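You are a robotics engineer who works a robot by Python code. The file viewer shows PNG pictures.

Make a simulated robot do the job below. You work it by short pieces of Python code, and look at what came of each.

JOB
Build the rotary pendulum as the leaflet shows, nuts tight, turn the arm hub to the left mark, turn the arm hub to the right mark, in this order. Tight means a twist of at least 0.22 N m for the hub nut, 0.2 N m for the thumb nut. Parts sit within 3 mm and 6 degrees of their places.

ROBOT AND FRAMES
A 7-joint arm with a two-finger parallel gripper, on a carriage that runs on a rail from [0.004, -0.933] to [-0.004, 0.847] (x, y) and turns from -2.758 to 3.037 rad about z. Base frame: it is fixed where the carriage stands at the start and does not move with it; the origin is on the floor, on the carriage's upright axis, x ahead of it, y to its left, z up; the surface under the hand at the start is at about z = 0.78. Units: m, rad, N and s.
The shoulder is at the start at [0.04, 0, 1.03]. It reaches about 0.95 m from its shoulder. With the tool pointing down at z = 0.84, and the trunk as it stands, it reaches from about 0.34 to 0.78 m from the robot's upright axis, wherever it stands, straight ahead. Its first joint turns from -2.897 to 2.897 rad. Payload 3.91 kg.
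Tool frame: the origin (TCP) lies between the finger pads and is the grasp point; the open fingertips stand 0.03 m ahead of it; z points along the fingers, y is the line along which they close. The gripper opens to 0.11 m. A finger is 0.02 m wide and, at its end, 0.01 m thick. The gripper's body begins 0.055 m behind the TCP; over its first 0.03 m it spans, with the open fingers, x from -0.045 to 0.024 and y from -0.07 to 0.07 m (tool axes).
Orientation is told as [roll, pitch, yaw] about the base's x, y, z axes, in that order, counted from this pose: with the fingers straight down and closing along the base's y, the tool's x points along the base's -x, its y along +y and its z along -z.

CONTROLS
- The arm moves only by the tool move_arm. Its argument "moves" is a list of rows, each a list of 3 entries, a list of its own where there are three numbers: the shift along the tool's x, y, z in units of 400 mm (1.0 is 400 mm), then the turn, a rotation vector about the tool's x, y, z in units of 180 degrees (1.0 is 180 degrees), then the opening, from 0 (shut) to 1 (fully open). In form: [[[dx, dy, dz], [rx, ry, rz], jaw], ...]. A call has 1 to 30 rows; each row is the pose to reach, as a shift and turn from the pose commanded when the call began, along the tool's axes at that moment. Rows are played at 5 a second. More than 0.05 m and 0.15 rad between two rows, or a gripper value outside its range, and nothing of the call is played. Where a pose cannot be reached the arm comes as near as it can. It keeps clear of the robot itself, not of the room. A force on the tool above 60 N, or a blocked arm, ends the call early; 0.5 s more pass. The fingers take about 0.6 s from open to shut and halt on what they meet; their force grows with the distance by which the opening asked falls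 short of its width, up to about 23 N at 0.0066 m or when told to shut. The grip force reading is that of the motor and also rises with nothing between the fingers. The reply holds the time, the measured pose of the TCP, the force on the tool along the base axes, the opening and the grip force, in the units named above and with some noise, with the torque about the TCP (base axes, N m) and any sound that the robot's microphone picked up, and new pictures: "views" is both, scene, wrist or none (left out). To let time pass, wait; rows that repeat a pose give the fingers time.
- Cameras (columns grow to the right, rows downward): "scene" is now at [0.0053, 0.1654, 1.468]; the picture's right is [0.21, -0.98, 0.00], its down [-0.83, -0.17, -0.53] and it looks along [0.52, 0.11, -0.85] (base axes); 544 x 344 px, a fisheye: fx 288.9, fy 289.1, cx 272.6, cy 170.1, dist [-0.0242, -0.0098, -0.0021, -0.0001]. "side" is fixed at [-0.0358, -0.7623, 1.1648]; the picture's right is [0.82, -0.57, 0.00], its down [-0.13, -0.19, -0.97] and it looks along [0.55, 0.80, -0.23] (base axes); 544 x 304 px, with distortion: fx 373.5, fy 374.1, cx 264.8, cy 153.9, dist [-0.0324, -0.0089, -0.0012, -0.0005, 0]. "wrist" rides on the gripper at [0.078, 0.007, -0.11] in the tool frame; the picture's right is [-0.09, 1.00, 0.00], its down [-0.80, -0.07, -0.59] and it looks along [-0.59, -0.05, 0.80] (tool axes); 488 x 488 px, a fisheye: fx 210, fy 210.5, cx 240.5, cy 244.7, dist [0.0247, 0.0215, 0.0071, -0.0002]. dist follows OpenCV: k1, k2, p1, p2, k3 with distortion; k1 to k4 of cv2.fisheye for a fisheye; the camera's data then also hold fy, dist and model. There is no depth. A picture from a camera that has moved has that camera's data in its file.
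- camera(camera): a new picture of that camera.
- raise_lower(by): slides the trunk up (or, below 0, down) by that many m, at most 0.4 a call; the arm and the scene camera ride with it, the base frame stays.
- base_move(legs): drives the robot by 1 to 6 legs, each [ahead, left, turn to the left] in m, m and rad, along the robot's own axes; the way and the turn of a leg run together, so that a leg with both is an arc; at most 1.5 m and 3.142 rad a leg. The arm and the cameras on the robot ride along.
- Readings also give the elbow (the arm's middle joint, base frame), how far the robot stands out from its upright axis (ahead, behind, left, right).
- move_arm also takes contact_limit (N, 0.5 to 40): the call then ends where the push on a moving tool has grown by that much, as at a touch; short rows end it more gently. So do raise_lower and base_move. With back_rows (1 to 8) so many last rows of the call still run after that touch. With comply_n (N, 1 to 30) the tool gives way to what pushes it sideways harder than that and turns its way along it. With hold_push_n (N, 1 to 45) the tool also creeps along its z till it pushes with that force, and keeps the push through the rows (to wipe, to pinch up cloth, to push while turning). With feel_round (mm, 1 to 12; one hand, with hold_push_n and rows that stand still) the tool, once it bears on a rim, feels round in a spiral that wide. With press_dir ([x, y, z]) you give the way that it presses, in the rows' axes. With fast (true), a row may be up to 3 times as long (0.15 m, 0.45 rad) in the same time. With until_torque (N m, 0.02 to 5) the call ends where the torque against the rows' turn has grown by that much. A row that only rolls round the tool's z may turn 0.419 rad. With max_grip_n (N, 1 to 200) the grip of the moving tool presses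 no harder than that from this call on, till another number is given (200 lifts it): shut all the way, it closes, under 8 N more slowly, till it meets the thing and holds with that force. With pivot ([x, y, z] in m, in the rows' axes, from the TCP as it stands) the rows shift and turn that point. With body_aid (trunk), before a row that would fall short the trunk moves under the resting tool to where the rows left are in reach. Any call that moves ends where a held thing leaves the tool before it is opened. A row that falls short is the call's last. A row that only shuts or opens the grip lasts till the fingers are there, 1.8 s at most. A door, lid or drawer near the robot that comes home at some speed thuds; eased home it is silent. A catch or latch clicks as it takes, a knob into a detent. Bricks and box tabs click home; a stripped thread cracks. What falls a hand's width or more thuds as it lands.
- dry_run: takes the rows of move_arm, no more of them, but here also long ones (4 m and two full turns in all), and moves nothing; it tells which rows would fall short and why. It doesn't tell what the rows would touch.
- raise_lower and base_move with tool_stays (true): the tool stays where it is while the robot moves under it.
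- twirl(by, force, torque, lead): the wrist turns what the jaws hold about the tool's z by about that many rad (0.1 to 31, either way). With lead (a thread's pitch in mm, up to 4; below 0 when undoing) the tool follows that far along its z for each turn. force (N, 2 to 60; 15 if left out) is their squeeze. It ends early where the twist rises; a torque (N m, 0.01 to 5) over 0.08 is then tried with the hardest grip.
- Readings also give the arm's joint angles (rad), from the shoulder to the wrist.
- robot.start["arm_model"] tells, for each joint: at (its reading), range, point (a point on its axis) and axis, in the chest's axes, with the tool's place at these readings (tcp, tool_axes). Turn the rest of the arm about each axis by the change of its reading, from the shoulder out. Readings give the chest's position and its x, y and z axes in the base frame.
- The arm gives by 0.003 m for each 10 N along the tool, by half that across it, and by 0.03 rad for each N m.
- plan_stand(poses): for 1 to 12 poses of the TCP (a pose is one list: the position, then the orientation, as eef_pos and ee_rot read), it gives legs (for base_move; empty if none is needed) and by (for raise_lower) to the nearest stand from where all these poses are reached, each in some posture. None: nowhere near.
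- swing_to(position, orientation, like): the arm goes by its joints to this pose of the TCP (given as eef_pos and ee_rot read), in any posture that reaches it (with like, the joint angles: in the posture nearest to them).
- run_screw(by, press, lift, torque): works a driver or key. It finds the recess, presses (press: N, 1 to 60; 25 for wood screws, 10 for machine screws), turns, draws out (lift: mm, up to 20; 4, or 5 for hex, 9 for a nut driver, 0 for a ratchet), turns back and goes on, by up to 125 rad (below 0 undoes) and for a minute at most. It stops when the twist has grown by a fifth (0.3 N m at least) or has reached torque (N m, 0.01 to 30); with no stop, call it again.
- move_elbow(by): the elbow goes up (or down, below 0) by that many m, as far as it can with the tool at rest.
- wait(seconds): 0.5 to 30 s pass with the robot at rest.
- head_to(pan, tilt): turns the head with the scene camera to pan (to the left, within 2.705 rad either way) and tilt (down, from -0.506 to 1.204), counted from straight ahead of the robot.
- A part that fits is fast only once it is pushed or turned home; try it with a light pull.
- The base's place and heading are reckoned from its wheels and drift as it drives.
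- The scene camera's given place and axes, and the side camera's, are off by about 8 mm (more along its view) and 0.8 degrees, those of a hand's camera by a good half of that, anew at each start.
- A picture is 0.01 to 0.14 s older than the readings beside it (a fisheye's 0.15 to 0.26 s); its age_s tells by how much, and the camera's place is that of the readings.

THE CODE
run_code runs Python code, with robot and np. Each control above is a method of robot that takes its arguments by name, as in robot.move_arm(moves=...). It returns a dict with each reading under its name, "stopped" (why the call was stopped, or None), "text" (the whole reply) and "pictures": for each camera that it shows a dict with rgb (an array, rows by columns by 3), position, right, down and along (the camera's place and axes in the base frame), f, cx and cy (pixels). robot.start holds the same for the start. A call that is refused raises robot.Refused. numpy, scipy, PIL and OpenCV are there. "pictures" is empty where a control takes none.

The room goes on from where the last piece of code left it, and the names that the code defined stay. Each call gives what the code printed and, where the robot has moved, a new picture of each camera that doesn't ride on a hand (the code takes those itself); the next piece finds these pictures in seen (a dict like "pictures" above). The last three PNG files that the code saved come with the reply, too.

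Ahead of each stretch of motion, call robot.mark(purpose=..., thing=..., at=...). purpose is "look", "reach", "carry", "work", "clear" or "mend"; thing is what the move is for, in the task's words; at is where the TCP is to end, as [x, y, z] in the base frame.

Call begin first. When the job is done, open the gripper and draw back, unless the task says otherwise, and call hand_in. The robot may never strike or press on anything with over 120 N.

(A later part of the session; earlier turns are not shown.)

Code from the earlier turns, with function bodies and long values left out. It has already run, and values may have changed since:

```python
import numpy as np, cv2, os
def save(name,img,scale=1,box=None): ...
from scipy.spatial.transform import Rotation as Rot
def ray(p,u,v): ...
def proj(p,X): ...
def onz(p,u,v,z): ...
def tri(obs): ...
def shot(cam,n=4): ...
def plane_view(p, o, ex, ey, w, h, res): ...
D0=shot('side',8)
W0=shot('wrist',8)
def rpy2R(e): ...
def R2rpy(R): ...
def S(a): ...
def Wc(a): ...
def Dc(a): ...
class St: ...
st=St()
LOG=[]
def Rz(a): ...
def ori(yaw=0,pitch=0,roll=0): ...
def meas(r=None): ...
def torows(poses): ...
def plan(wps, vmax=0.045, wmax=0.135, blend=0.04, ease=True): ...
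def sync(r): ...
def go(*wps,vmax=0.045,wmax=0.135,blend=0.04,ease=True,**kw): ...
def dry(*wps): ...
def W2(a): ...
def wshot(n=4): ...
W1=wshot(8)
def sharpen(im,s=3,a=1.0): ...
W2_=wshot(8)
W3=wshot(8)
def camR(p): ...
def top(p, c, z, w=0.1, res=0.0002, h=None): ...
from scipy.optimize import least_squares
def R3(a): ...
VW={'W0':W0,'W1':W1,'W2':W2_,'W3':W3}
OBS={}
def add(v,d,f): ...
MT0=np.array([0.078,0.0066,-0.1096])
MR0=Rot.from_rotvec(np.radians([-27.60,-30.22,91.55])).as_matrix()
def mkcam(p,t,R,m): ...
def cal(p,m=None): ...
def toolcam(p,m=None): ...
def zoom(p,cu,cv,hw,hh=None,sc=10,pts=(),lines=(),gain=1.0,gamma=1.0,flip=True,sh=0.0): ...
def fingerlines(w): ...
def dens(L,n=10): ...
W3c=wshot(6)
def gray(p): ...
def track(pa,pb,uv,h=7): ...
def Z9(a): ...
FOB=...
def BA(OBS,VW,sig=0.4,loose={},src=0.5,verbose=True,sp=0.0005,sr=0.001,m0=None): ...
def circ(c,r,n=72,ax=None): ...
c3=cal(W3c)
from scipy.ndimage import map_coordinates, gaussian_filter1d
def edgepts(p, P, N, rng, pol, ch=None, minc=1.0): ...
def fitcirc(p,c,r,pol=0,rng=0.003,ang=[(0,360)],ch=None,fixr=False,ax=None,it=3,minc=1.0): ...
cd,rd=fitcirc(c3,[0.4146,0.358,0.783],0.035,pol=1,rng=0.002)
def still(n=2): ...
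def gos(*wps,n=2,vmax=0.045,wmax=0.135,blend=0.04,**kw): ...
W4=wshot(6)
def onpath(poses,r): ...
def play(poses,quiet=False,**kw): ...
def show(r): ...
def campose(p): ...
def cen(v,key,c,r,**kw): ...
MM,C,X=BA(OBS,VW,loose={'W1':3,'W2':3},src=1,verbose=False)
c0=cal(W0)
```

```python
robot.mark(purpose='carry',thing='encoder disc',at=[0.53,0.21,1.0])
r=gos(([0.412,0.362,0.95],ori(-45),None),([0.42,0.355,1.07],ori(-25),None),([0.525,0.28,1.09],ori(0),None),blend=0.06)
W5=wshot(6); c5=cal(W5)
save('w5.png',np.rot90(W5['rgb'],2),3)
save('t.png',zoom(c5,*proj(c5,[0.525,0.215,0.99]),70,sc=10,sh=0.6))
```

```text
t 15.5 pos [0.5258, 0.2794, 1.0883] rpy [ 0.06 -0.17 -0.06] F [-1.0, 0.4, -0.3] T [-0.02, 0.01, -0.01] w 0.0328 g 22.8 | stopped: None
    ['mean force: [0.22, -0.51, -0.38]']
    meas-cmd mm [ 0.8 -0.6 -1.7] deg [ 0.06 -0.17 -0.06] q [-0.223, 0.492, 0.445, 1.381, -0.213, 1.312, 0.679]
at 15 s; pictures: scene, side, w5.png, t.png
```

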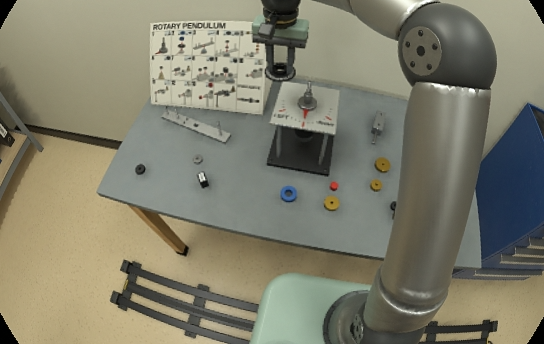

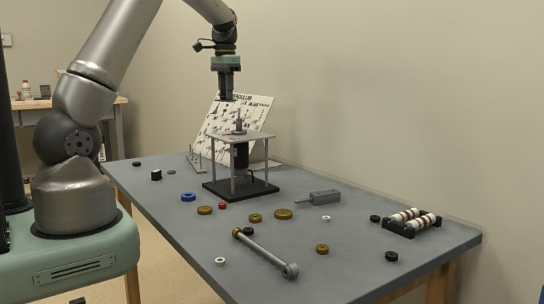

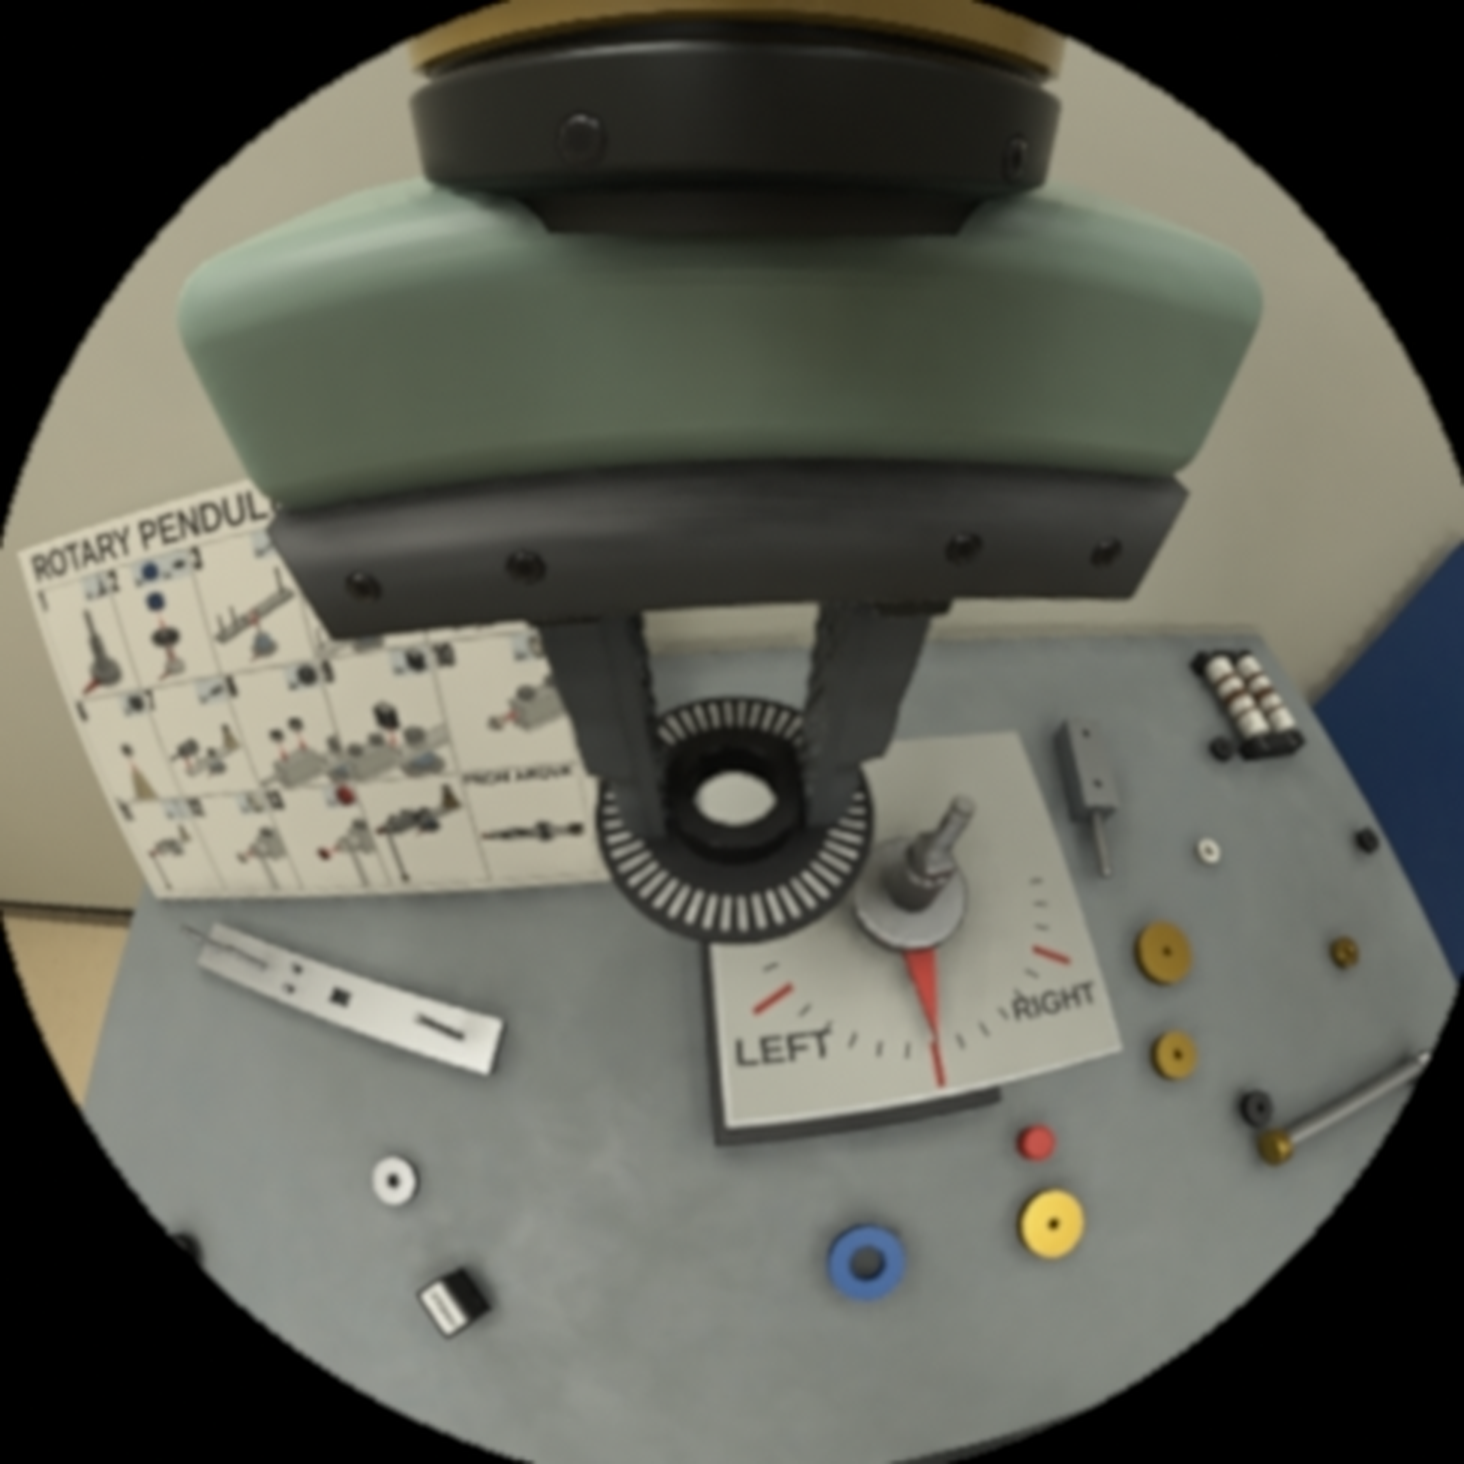

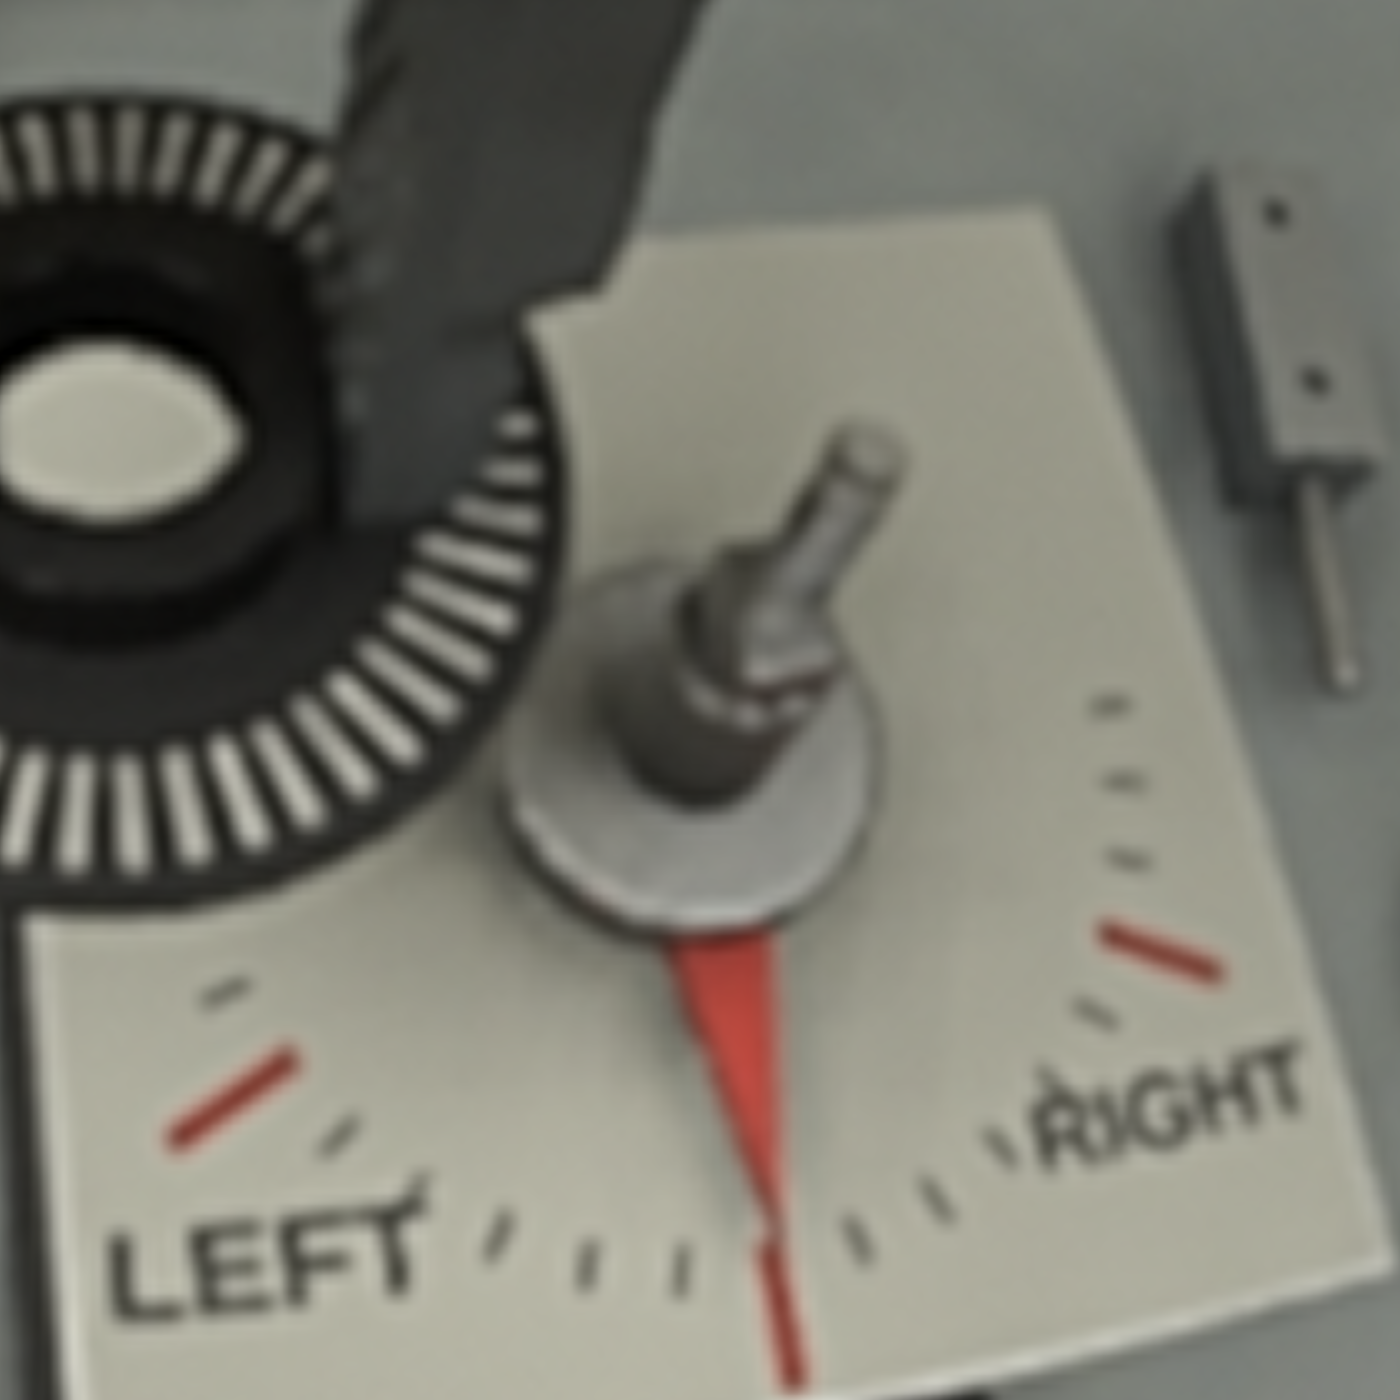

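```python
VW['W5']=W5
inv5=zoom.inv
def blob(p,uv,h=3,ch=(-1/3,-1/3,-1/3),fr=0.45):
    g=np.asarray(p['rgb'],np.float32)@np.asarray(ch,np.float32); u,v=uv
    for _ in range(5):
        s=np.arange(-h,h+.01,0.25); gx,gy=np.meshgrid(u+s,v+s); I=map_coordinates(g,[gy,gx],order=3)
        m=np.hypot(gx-u,gy-v)<=h; lo=np.percentile(I[m],15); hi=I[m].max(); w=np.clip(I-(lo+fr*(hi-lo)),0,None)*m
        u,v=(gx*w).sum()/w.sum(),(gy*w).sum()/w.sum()
    return np.array([u,v])
RED=(1,-.5,-.5); DK=(-1/3,)*3
def ob(k,v,uv,**kw): OBS.setdefault(k,{})[v]=blob(VW[v],uv,**kw) if kw else np.array(uv,float)
for k,a,b,kw in [('mL',(1072,429),(774,999),dict(h=10,ch=RED)),('mR',(834,433),(1051,955),dict(h=10,ch=RED)),
  ('w1',(521,432),(1166,951),dict(h=3)),('w2',(708,166),(1053,1223),dict(h=3)),('w3',(530,319),(1177,1054),dict(h=3)),('w4',(251,419),(1346,951),dict(h=2)),
  ('red',(716,250),(1037,1143),dict(h=9,ch=RED)),('sp1',(430,545),(1209,850),dict(h=1.5)),('bh1',(578,624),(1097,783),dict(h=2.5)),('bh2',(577,684),(1085,733),dict(h=2.5)),
  ('washer',(1299,273),(393,1181),dict(h=3)),('sq',(1335,442),(340,997),dict(h=5)),('Lblue',(1515,805),(155,601),dict(h=5)),('Lsens',(1302,697),(386,715),dict(h=6)),('Licon',(1333,628),(345,795),dict(h=5,ch=RED)),('Lcap',(1347,578),(324,854),dict(h=3,ch=RED))]:
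    if k not in('washer','sq','Lblue','Lsens','Licon','Lcap'): ob(k,'W0',Wc(a),**kw)
    ob(k,'W5',R3(b),**kw)
add('W0',dict(cFR=(782,339),cFL=(1120,335),cBR=(802,649),shaft=(998,550)),Wc)
add('W5',dict(cFR=(1124,1048),cFL=(726,1129),cBR=(1019,732),label=(443,1309),Lbob=(405,878)),R3); ob('shaft','W5',inv5(868,450))
MM,C,X=BA(OBS,VW,loose={'W1':3,'W2':3},src=1)
for k in X:
    if 'W5' in OBS[k]: print(k,X[k],{v:np.round(proj(C[v],X[k])-a,1).tolist() for v,a in OBS[k].items()})
c5=C['W5']; c0=C['W0']
tc=toolcam(W5)
fitcirc(tc,[0,0,0.031],0.0246,pol=1,rng=0.002,ang=[(-55,55),(135,225)])
fitcirc(tc,[0,0,0.031],0.0246,pol=1,rng=0.002,ang=[(-55,55),(135,225)],fixr=True)
```

```text
cost 31.7 mount mm [-0.2084  0.6205  2.1558] +- [0.6246 0.3657 1.3978] deg [ 0.6826  0.4345 -0.0476] +- [0.0914 0.1187 0.1314] finger [-2.9253 -0.3146  0.2314] [1.7445 0.1822 0.2992]
[ 0.1  0.4  0.1  0.2 -0.4  0.2  0.2 -1.4 -0.4 -0.   0.1  0.4 -0.1 -0.5  0.4  0.2]
W0 [-0.1373 -0.091   0.0741] [-0.0197  0.0228 -0.0024] rms px 0.25
W1 [-0.453  -1.2089 -0.6456] [-0.0035 -0.0148  0.0204] rms px 0.16
W2 [0.6983 0.0003 0.1141] [ 0.0053 -0.0878 -0.0422] rms px 0.13
W3 [-0.1285  0.3707  0.1651] [0.0039 0.0101 0.0249] rms px 0.19
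W4 [ 0.0931 -0.1463  0.0247] [ 0.0088  0.005  -0.0302] rms px 0.14
W5 [ 0.1465  0.0124 -0.2085] [ 0.0033 -0.0263  0.0229] rms px 0.22
Licon [0.6589 0.5382 0.8579] {'W1': [-0.1, 0.2], 'W2': [0.3, 0.2], 'W3': [-0.3, -0.2], 'W0': [-0.1, 0.2], 'W5': [0.1, -0.5]}
Lsens [0.687  0.4886 0.9054] {'W1': [-0.0, -0.5], 'W2': [-0.0, -0.0], 'W3': [0.0, 0.3], 'W0': [0.4, -0.2], 'W5': [-0.0, 0.7]}
Lblue [0.7306 0.6505 0.9933] {'W1': [0.1, 0.1], 'W0': [0.1, 0.1], 'W5': [-0.3, -0.2]}
Lbob [0.6241 0.5123 0.797 ] {'W2': [0.0, -0.2], 'W3': [0.2, -0.1], 'W4': [-0.2, 0.2], 'W5': [0.1, 0.2]}
Lcap [0.6361 0.5743 0.8164] {'W2': [0.0, 0.2], 'W3': [-0.4, 0.0], 'W0': [-0.2, 0.1], 'W5': [0.8, -0.2]}
sq [0.5352 0.5561 0.7888] {'W2': [0.0, -0.0], 'W3': [0.1, -0.0], 'W0': [0.1, 0.1], 'W5': [-0.2, -0.0]}
washer [0.4152 0.5031 0.7863] {'W3': [0.0, 0.0], 'W0': [0.0, -0.1], 'W4': [-0.0, -0.0], 'W5': [-0.0, 0.0]}
label [0.3448 0.4573 0.8094] {'W3': [-0.0, 0.1], 'W0': [0.0, -0.0], 'W4': [-0.0, -0.1], 'W5': [-0.1, 0.1]}
w2 [0.357  0.1002 0.7919] {'W3': [-0.2, -0.1], 'W0': [0.0, 0.1], 'W5': [0.1, 0.2]}
mL [0.4957 0.2673 0.9552] {'W0': [0.0, -0.2], 'W5': [0.0, 0.1]}
mR [0.496  0.1506 0.9559] {'W0': [0.0, 0.0], 'W5': [-0.0, -0.0]}
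w1 [ 0.5126 -0.0397  0.7929] {'W0': [0.0, 0.0], 'W5': [-0.0, -0.0]}
w3 [ 0.4383 -0.0213  0.792 ] {'W0': [0.0, 0.0], 'W5': [-0.0, -0.0]}
w4 [ 0.4659 -0.2387  0.79  ] {'W0': [-0.1, -0.4], 'W5': [0.1, 0.3]}
red [0.4091 0.1001 0.7917] {'W0': [-0.0, 0.0], 'W5': [-0.0, -0.0]}
sp1 [ 0.5851 -0.1243  0.789 ] {'W0': [0.0, 0.2], 'W5': [-0.0, -0.2]}
bh1 [ 0.6515 -0.0206  0.8103] {'W0': [0.0, 0.0], 'W5': [-0.0, -0.0]}
bh2 [ 0.6993 -0.0301  0.8111] {'W0': [0.0, 0.1], 'W5': [-0.0, -0.1]}
cFR [0.4506 0.1294 0.9571] {'W0': [-0.0, 0.1], 'W5': [-0.0, -0.1]}
cFL [0.4487 0.2886 0.9572] {'W0': [0.1, -0.4], 'W5': [-0.0, 0.2]}
cBR [0.6066 0.1303 0.9589] {'W0': [-0.1, -0.4], 'W5': [0.1, 0.3]}
shaft [0.5299 0.2088 1.0345] {'W0': [0.1, 1.1], 'W5': [-0.1, -0.4]}
circle [0.0007 0.0002 0.031 ] dia mm 49.15 n 51 / 51 mad 0.089
circle [0.0007 0.0002 0.031 ] dia mm 49.2 n 51 / 51 mad 0.095
at 15 s; pictures: none, as the robot has not moved
```

```python
H=np.array([0.5295,0.2091])
def P3(xy,z): return np.array([xy[0],xy[1],z])
def sq(c,z,a,b=None,yaw=0):
    b=b or a; M=Rz(np.radians(yaw))
    return dens([P3(c,z)+M@np.array([sx*a/2,sy*b/2,0]) for sx,sy in((1,1),(1,-1),(-1,-1),(-1,1),(1,1))])
for c in (c0,c5):
    fitcirc(c,P3(H,0.967),0.010,pol=1,rng=0.002,ang=[(120,260)] if c is c0 else [(90,230)])
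    fitcirc(c,P3(H,0.967),0.024,pol=-1,rng=0.002,ang=[(110,330)] if c is c0 else [(90,230)])
L=[circ(P3(H,0.967),0.024),circ(P3(H,0.967),0.010),circ(P3(H,0.997),0.010),sq(H,1.005,0.014,0.012),circ(P3(H,1.035),0.004)]
save('t.png',np.hstack([zoom(c5,*proj(c5,P3(H,0.995)),32,sc=15,sh=0.8,lines=L),zoom(c0,*proj(c0,P3(H,0.995)),24,sc=20,sh=0.8,lines=L)]))
```

```text
circle [0.5306 0.2094 0.967 ] dia mm 19.62 n 35 / 35 mad 0.057
circle [0.5276 0.2087 0.967 ] dia mm 43.22 n 55 / 55 mad 0.14
circle [0.5302 0.2088 0.967 ] dia mm 19.9 n 35 / 35 mad 0.033
circle [0.5286 0.21   0.967 ] dia mm 45.07 n 35 / 35 mad 0.063
at 15 s; pictures: t.png
```

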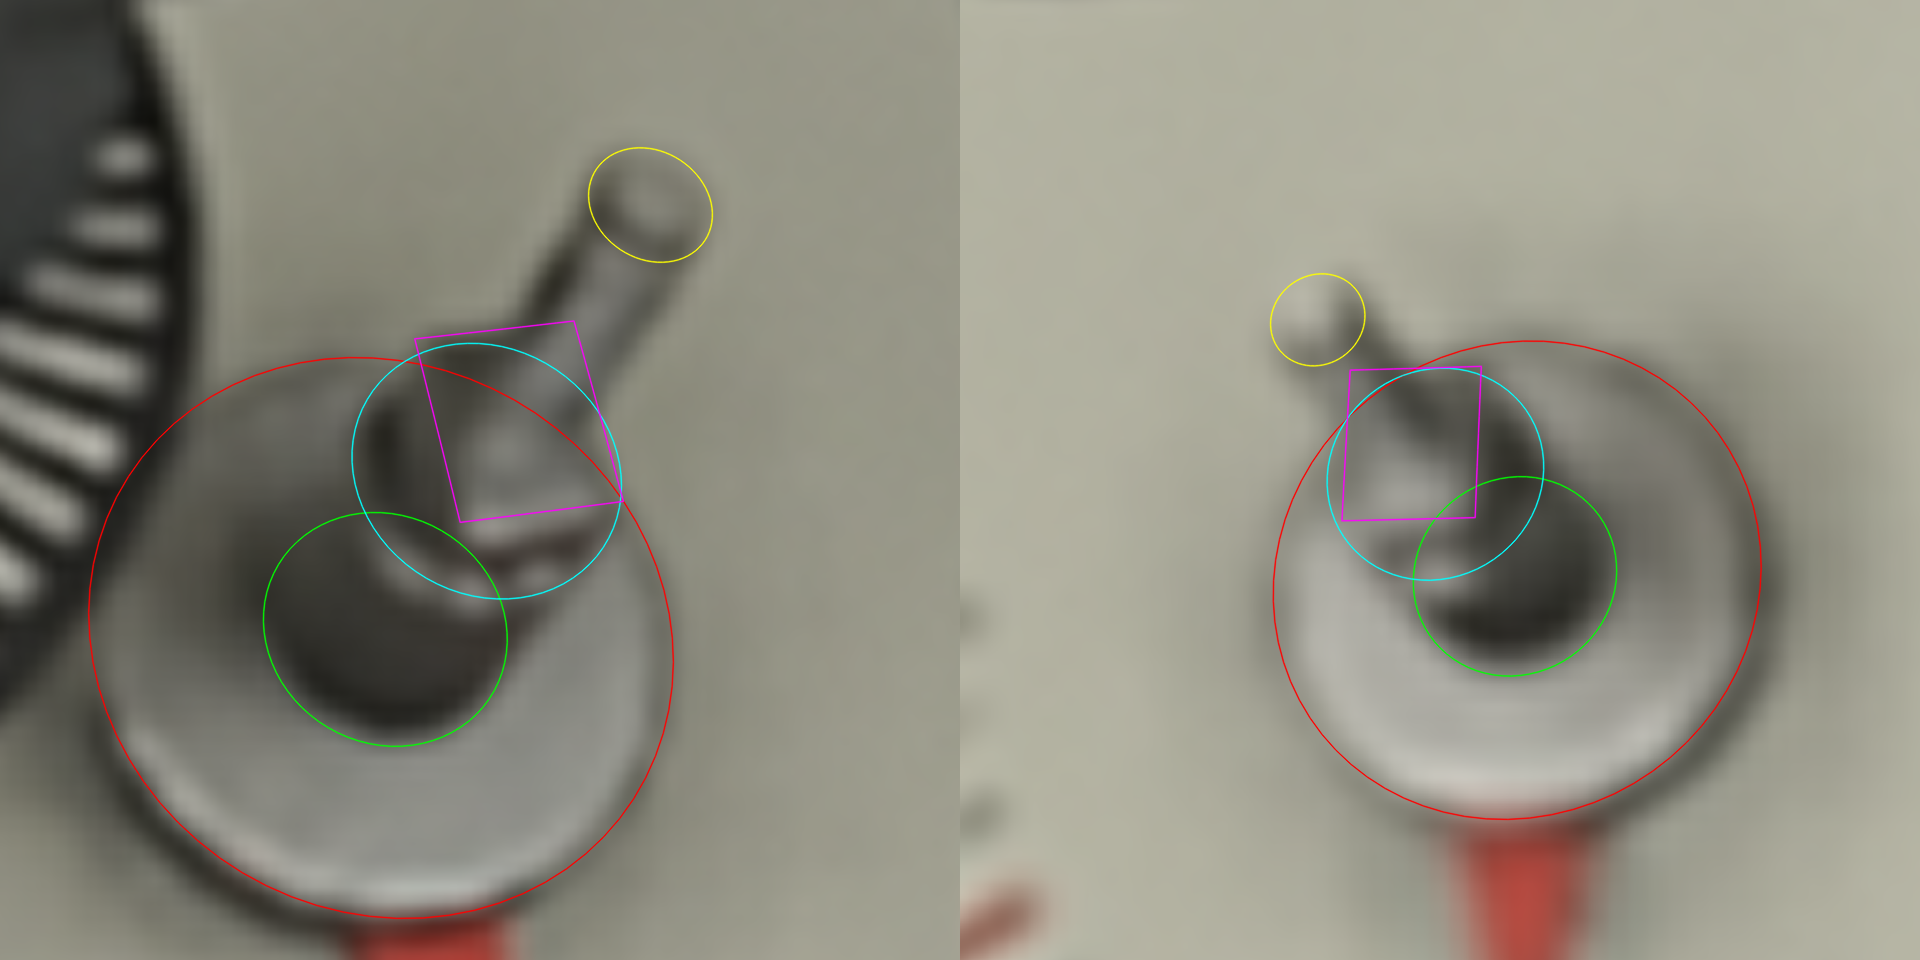

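```python
H=np.array([0.5297,0.2091])
def where(pr=True):
    p=robot.camera(camera='wrist')['pictures']['wrist']; t,R=campose(p)
    if pr: print('   cam-derived tcp',t,'-cmd mm',np.round((t-st.p)*1000,2),'deg',np.round(np.degrees(Rot.from_matrix(R@st.R.T).as_rotvec()),2))
    return t,R
where()
T=H+[0.0007,-0.0002]
r=go((P3(T,1.088),None,None),(P3(T,1.045),None,None),blend=0.015,vmax=0.03)
where()
```

```text
cam-derived tcp [0.5244 0.2792 1.0889] -cmd mm [-0.56 -0.84 -1.09] deg [ 0.14 -0.24 -0.08]
t 16.9 pos [0.5316, 0.2098, 1.045] rpy [ 0.06 -0.17 -0.06] F [-0.7, -0.1, -0.8] T [0.03, 0.0, -0.01] w 0.0328 g 22.9 | stopped: None
    meas-cmd mm [1.2 0.9 0. ] deg [ 0.06 -0.17 -0.06] q [-0.101, 0.445, 0.412, 1.569, -0.19, 1.162, 0.557]
   cam-derived tcp [0.5307 0.2102 1.0451] -cmd mm [0.33 1.3  0.11] deg [ 0.08 -0.23 -0.11]
at 17 s; pictures: scene, side
```

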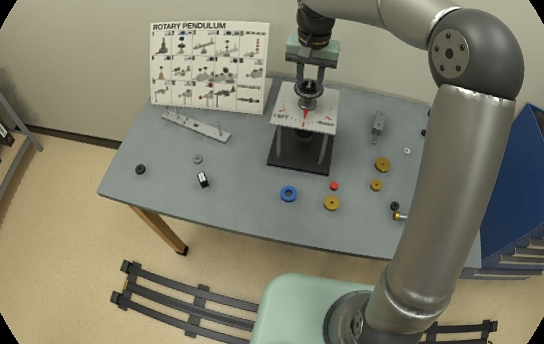

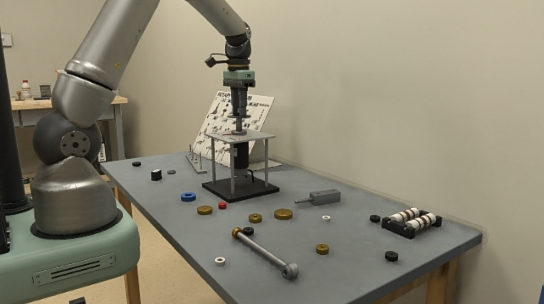

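```python
T2=T+[-0.0002,-0.0009]
r=go((P3(T2,1.038),None,None),(P3(T2,0.996),None,None),blend=0.002,vmax=0.004,ease=False,contact_limit=5)
where()
W6=wshot(4); c6=cal(W6)
save('t.png',zoom(c6,242,225,90,sc=7,sh=0.6,gamma=0.8))
```

```text
t 19.9 pos [0.5303, 0.2096, 1.0028] rpy [ 0.17 -0.17 -0.06] F [-1.1, 3.1, 0.6] T [0.08, -0.01, 0.04] w 0.0328 g 23.2 | stopped: stopped in row 13: the force on the tool changed by as much as was asked; the commanded pose now lies on the row's line, as far along as the tool got
    meas-cmd mm [0.1  1.6  0.01] deg [ 0.17 -0.17 -0.06] q [-0.106, 0.482, 0.396, 1.637, -0.204, 1.059, 0.567]
   cam-derived tcp [0.5286 0.2091 1.0017] -cmd mm [-1.59  1.08 -1.09] deg [ 0.28 -0.17 -0.19]
at 20 s; pictures: scene, side, t.png
```

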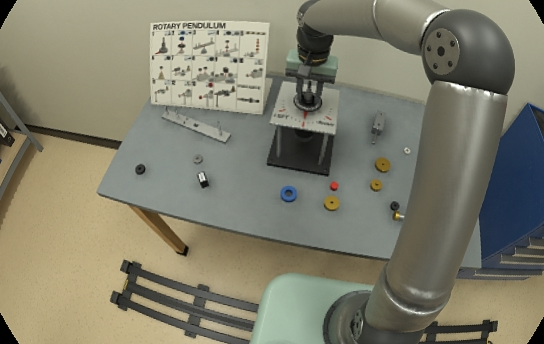

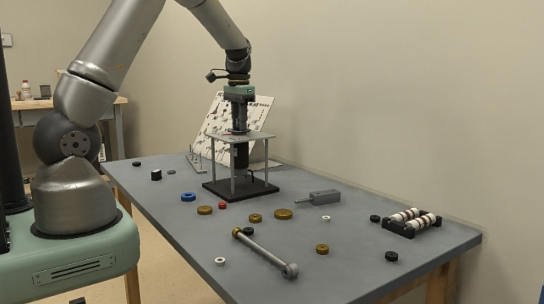

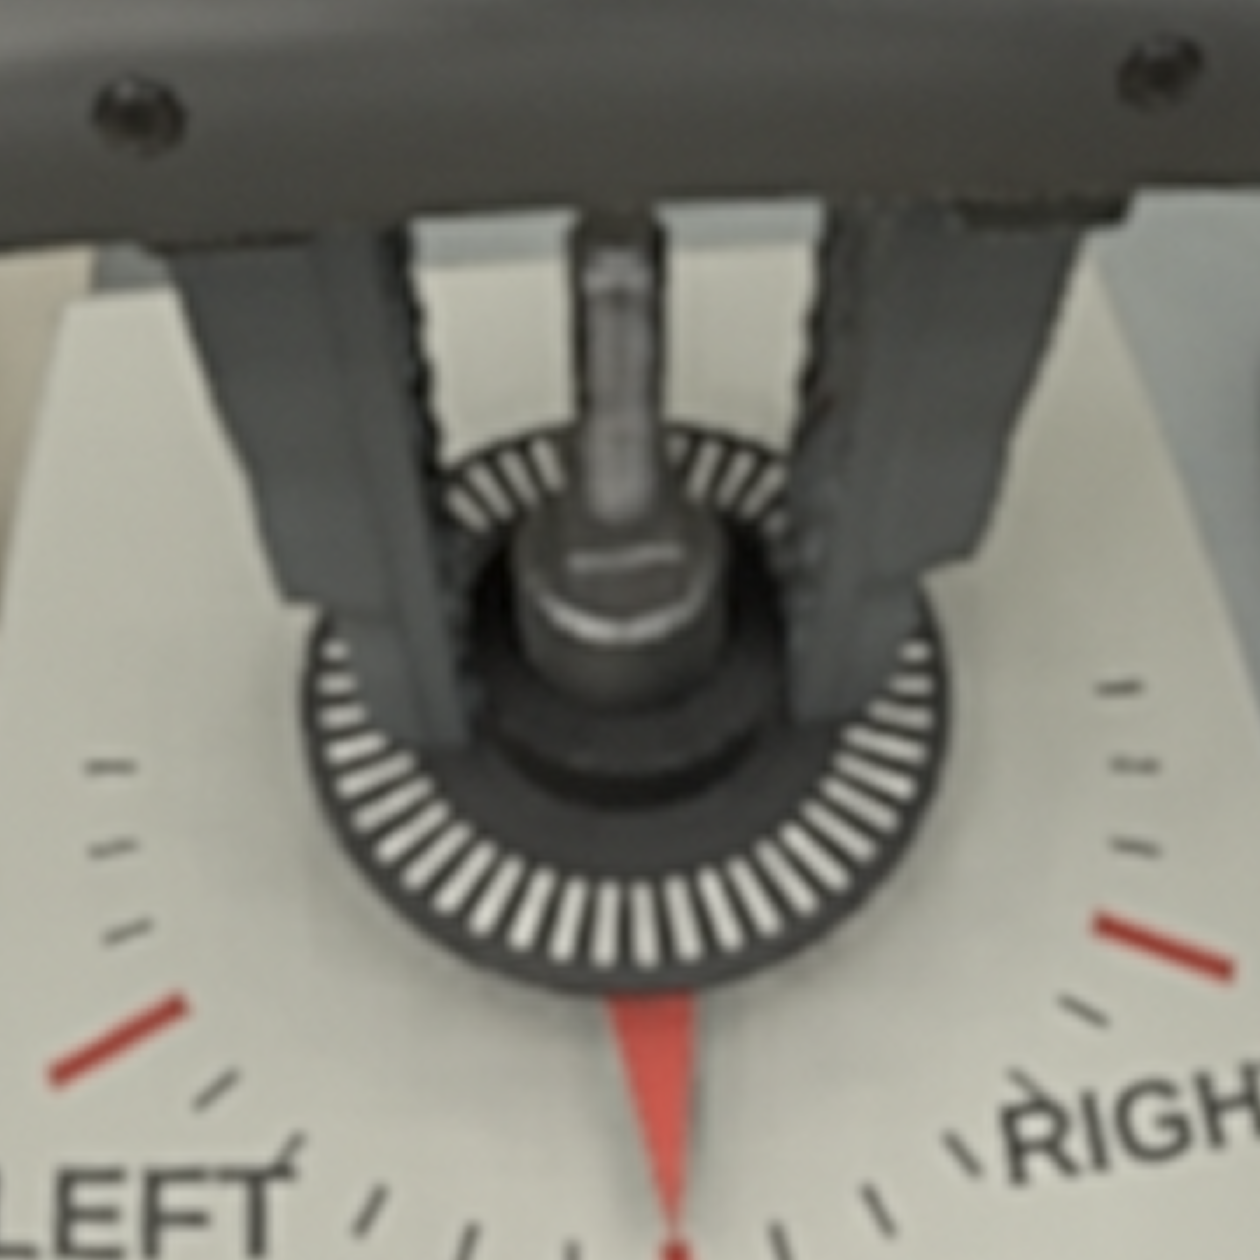

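```python
ZP=0.956
def dialpts(c,rt=0.0615,rm=0.0674,H=H,angs=(-90,-80,-70,-60,-50,-30,-20,-10,0,10,20,30,50,60,70,80,90),ok=None):
    out={}
    for a in angs:
        red=a in(-60,0,60)
        if a==0: continue
        rho=rm if red else rt
        X_=P3(H+rho*np.array([-np.cos(np.radians(a)),np.sin(np.radians(a))]),ZP); uv=proj(c,X_)
        sc=np.linalg.norm(proj(c,X_+[0,0.001,0])-uv)
        if ok is not None and a not in ok: continue
        out[a]=blob(c,uv,h=sc*(11 if red else 4.5),ch=RED if red else DK)
    return out
d5=dialpts(c5,ok=(-90,-80,-70,-60,-50,-30,-20,-10,10,20,30,50,60,70))
DP={a:onz(c5,*uv,ZP) for a,uv in d5.items()}
for a,x in DP.items(): print(a,x,round(np.hypot(*(x[:2]-H))*1000,2),round(np.degrees(np.arctan2(x[1]-H[1],-(x[0]-H[0]))),2))
def pnp(p,pairs,sp=0.002,sr=0.0015,sig=0.2,pr=True):
    t0,R0_=campose(p); Xs=np.array([a for a,b in pairs]); us=np.array([b for a,b in pairs])
    def cam(x): return mkcam(p,t0+x[:3],Rot.from_rotvec(x[3:]).as_matrix()@R0_,MM)
    s=least_squares(lambda x:np.r_[x[:3]/sp,x[3:]/sr,(proj(cam(x),Xs)-us).ravel()/sig],np.zeros(6),loss='soft_l1',x_scale=0.001)
    c=cam(s.x)
    if pr: print('pnp tcp',c['t'],'vs cam',np.round(s.x[:3]*1000,2),'vs eef',np.round((c['t']-p['tcp'])*1000,2),'vs cmd',np.round((c['t']-p['cmd'][0])*1000,2),'rot',np.round(np.degrees(s.x[3:]),2),'rms',np.round(np.sqrt(np.mean((proj(c,Xs)-us)**2)),2))
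    return c
d6=dialpts(c6,ok=(-90,-80,-70,-60,-50,-30,-20,30,50,60,70))
c6p=pnp(W6,[(DP[a],d6[a]) for a in d6])
fitcirc(c6p,P3(H,0.970),0.0246,pol=1,rng=0.002,ang=[(125,235)],fixr=True)
fitcirc(toolcam(W6),[0,0,0.031],0.0246,pol=1,rng=0.002,ang=[(-55,55)],fixr=True)
```

```text
-90 [0.5297 0.1473 0.956 ] 61.81 -89.97
-80 [0.5191 0.1487 0.956 ] 61.3 -80.02
-70 [0.5087 0.1513 0.956 ] 61.46 -70.01
-60 [0.496  0.1506 0.956 ] 67.5 -60.07
-50 [0.4902 0.1619 0.956 ] 61.55 -50.14
-30 [0.4774 0.1709 0.956 ] 64.79 -36.15
-20 [0.4719 0.1878 0.956 ] 61.57 -20.24
-10 [0.4692 0.1983 0.956 ] 61.5 -10.14
10 [0.4692 0.2195 0.956 ] 61.42 9.76
20 [0.4715 0.2301 0.956 ] 61.9 19.82
30 [0.4764 0.2395 0.956 ] 61.39 29.67
50 [0.49   0.2557 0.956 ] 61.23 49.6
60 [0.4954 0.2674 0.956 ] 67.61 59.54
70 [0.5084 0.2666 0.956 ] 61.33 69.64
pnp tcp [0.5297 0.2083 1.0029] vs cam [ 1.14 -0.75  1.21] vs eef [-0.55 -1.27  0.11] vs cmd [-0.45  0.33  0.12] rot [-0.02 -0.02  0.01] rms 0.23
circle [0.5299 0.2086 0.97  ] dia mm 49.2 n 28 / 28 mad 0.078
circle [0.0007 0.0002 0.031 ] dia mm 49.2 n 28 / 28 mad 0.103
at 20 s; pictures: none, as the robot has not moved
```

```python
def toolpose(p):
    t,R=campose(p); u,_,vt=np.linalg.svd(R+p['R']+0.5*p['cmd'][1])
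    return 0.28*t+0.28*p['tcp']+0.44*p['cmd'][0],u@vt
import inspect
def BA(OBS,VW,sig=0.35,loose={},verbose=True,sp=0.0005,sr=0.001):
    vs=list(VW); ks=[k for k in OBS if len(OBS[k])>=2]
    TP={v:toolpose(VW[v]) for v in vs}
    X0=np.array([tri([(cal(VW[v]),*a) for v,a in OBS[k].items()])[0] for k in ks])
    def cams(x): return {v:mkcam(VW[v],TP[v][0]+x[9+6*i:12+6*i],Rot.from_rotvec(x[12+6*i:15+6*i]).as_matrix()@TP[v][1],x[:6]) for i,v in enumerate(vs)}
    n0=9+6*len(vs)
    idx={v:[i for i,k in enumerate(ks) if v in OBS[k]] for v in vs}
    ob={v:np.array([OBS[ks[i]][v] for i in idx[v]]).reshape(-1,2) for v in vs}
    sg=np.array([np.array([sp]*3+[sr]*3)*loose.get(v,1) for v in vs])
    def fing(x):
        c=toolcam(W0,x[:6])
        return np.concatenate([proj(c,[sx*(0.01+x[7]),sy*(w/2+x[8]),0.03+x[6]])-uv for w,sy,sx,uv in FOB])
    def f(x):
        C=cams(x); X=x[n0:].reshape(-1,3); r=[x[:3]/0.004,x[3:6]/0.009,x[6:9]/np.array([0.003,0.001,0.0005]),(x[9:n0].reshape(-1,6)/sg).ravel(),fing(x)/0.5]
        for v in vs:
            if idx[v]: r.append(((proj(C[v],X[idx[v]])-ob[v])/sig).ravel())
        return np.concatenate(r)
    s=least_squares(f,np.r_[MM,np.zeros(n0-6),X0.ravel()],loss='soft_l1',f_scale=2,x_scale=0.001)
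    C=cams(s.x); X=dict(zip(ks,s.x[n0:].reshape(-1,3)))
    sd=np.sqrt(np.diag(np.linalg.inv(s.jac.T@s.jac)))
    print('cost',round(s.cost,1),'mount mm',s.x[:3]*1000,'+-',sd[:3]*1000,'deg',np.degrees(s.x[3:6]),'+-',np.degrees(sd[3:6]),'finger',s.x[6:9]*1000,sd[6:9]*1000)
    if verbose:
        for i,v in enumerate(vs): print(v,s.x[9+6*i:12+6*i]*1000,np.degrees(s.x[12+6*i:15+6*i]), 'rms px',np.round(np.sqrt(np.mean((proj(C[v],s.x[n0:].reshape(-1,3)[idx[v]])-ob[v])**2)),2) if idx[v] else None)
    return s.x[:6],C,X
VW['W6']=W6
d0=dialpts(c0,ok=(-90,-80,-70,-60,-20,-10,10,20,60,70,80,90))
for v,d in (('W0',d0),('W5',d5),('W6',d6)):
    for a,uv in d.items():
        if a!=-30: OBS.setdefault('d%d'%a,{})[v]=uv
OBS.pop('mL');OBS.pop('mR')
BLU=(-1,0,1)
for v in ('W0','W3','W5'):
    cc,rr=fitcirc(C[v],[0.359,0.2177,0.7934],0.022,pol=-1,ch=BLU,rng=0.004)
ob('blue','W5',R3((867,1263)))
LOOSE={'W1':3,'W2':3}
MM,C,X=BA(OBS,VW,loose=LOOSE)
D=np.array([X[k] for k in X if k[0]=='d' and k!='disc' and k not in('d60','d-60')]); 
s=least_squares(lambda x:np.hypot(D[:,0]-x[0],D[:,1]-x[1])-x[2],[.53,.21,.06]); print('dial centre',s.x,'z',D[:,2].mean(),D[:,2].std(), X['blue'],X['disc'])
save('t.png',np.hstack([zoom(C[v],*proj(C[v],X['blue']),22,sc=14,lines=[circ(X['blue'],0.023),circ(X['blue'],0.011),circ(P3(X['blue'],0.78),0.023)]) for v in ('W0','W3','W5')]))
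```

```text
circle [0.3599 0.2173 0.7934] dia mm 44.32 n 90 / 90 mad 0.186
circle [0.3587 0.218  0.7934] dia mm 43.74 n 90 / 90 mad 0.157
circle [0.3601 0.218  0.7934] dia mm 44.13 n 90 / 90 mad 0.111
cost 41.0 mount mm [-0.0989  0.3823  1.1466] +- [0.6097 0.3508 1.4067] deg [ 0.5775  0.4601 -0.0364] +- [0.0869 0.1103 0.1248] finger [-3.6134 -0.2931  0.309 ] [1.7742 0.1819 0.3004]
W0 [-0.0536  0.0511  0.2034] [-0.0171  0.0175  0.001 ] rms px 0.25
W1 [-0.9016 -0.8216 -0.3078] [ 0.0162 -0.0148  0.0273] rms px 0.13
W2 [ 0.8378 -0.291  -0.6527] [-0.0341 -0.14   -0.0688] rms px 0.13
W3 [ 0.0634  0.5037 -0.1126] [0.009  0.014  0.0154] rms px 0.19
W4 [-0.1143 -0.1286  0.3444] [ 0.0166  0.0062 -0.0152] rms px 0.13
W5 [-0.1141 -0.055  -0.365 ] [ 0.0038 -0.0257  0.0187] rms px 0.19
W6 [ 0.2293 -0.2022  0.0347] [-0.0015 -0.0023 -0.0075] rms px 0.05
dial centre [0.5298 0.2092 0.0616] z 0.9564480747581736 0.0006909881970401247 [0.3591 0.218  0.794 ] [0.4141 0.3592 0.7835]
at 20 s; pictures: t.png
```

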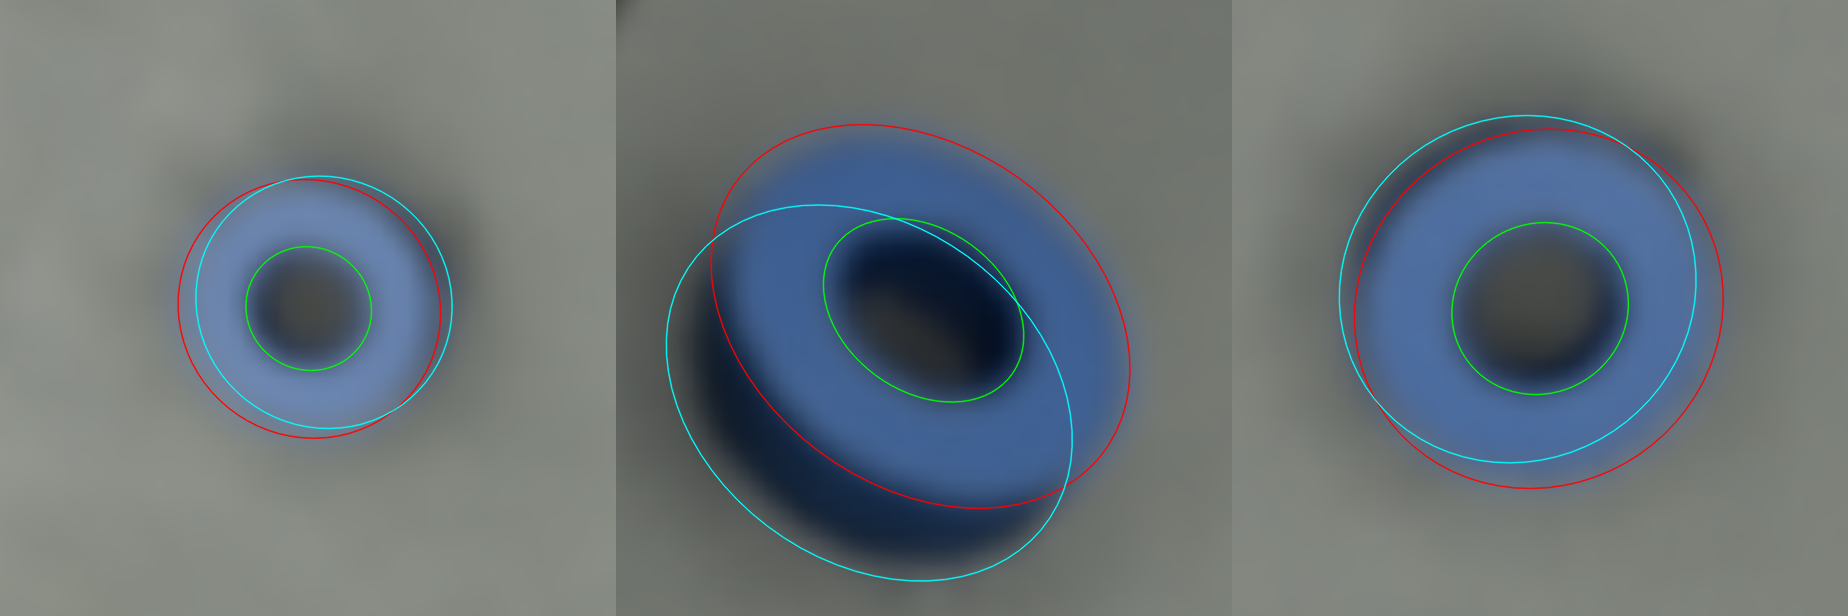

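```python
H=np.array([0.5298,0.2091]); ZT=0.7805
def jaw(j,**kw): return play([(st.p,st.R,j)],**kw)
def mm(w): return w/110.
robot.mark(purpose='clear',thing='encoder disc',at=[0.48,0.21,1.03])
jaw(mm(46),quiet=True)
B=np.array([0.3593,0.2179])
robot.mark(purpose='reach',thing='blue ring',at=[B[0],B[1],0.8125])
r=go((P3(st.p,1.035),None,mm(52)),([0.375,0.217,1.035],None,mm(60)),(P3(B,0.90),None,None),(P3(B,0.8128),None,None),blend=0.05)
r=jaw(0)
robot.mark(purpose='carry',thing='blue ring',at=[H[0],H[1],1.012])
r=gos((P3(B,0.93),None,None),([0.39,0.216,1.09],None,None),(P3(H,1.088),None,None),(P3(H,1.078),None,None),blend=0.07)
W7=wshot(4); c7=cal(W7); tc=toolcam(W7)
cb,rb=fitcirc(tc,[0,0,0.0185],0.011,pol=1,ch=BLU,rng=0.003)
cb2,_=fitcirc(tc,[0,0,0.0185],0.022,pol=-1,ch=BLU,rng=0.003,ang=[(130,230)],fixr=True)
cb3,_=fitcirc(tc,[0,0,0.0323],0.022,pol=-1,ch=BLU,rng=0.003,ang=[(-50,50)],fixr=True)
save('t.png',zoom(tc,242,215,70,sc=8,sh=0.6,gamma=0.8,lines=[circ([0,0,0.0185],0.022),circ([0,0,0.0185],0.0105),circ([0,0,0.0323],0.022)]))
```

```text
t 23.2 pos [0.36, 0.2156, 0.8152] rpy [ 0.06 -0.11  0.29] F [-0.7, -0.1, -0.8] T [0.01, 0.01, -0.01] w 0.0597 g 0.1 | stopped: None
    meas-cmd mm [ 0.7 -2.3  2.4] deg [ 0.06 -0.11  0.29] q [-0.351, 0.538, 0.278, 2.251, -0.374, 0.393, 0.932]
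t 24.1 pos [0.3599, 0.2156, 0.8153] rpy [ 0.06 -0.11  0.29] F [0.9, -0.6, 0.2] T [0.0, -0.02, 0.01] w 0.0424 g 22.9 | stopped: None
    ['mean force: [0.29, -0.11, 0.15]']
    meas-cmd mm [ 0.6 -2.3  2.5] deg [ 0.06 -0.11  0.29] q [-0.351, 0.536, 0.278, 2.253, -0.374, 0.393, 0.934]
t 26.9 pos [0.5303, 0.2076, 1.0781] rpy [ 0.06 -0.11  0.29] F [0.2, 0.2, 0.2] T [-0.02, 0.02, 0.01] w 0.0424 g 23.5 | stopped: None
    ['mean force: [0.34, 0.14, -0.2]']
    meas-cmd mm [ 0.5 -1.5  0.1] deg [ 0.06 -0.11  0.29] q [-0.089, 0.419, 0.428, 1.515, -0.178, 1.244, 0.536]
circle [0.0025 0.0002 0.0185] dia mm 21.07 n 90 / 90 mad 0.178
circle [0.0033 0.0003 0.0185] dia mm 44.0 n 25 / 25 mad 0.161
circle [0.0017 0.0003 0.0323] dia mm 44.0 n 25 / 25 mad 0.137
at 27 s; pictures: scene, side, t.png
```

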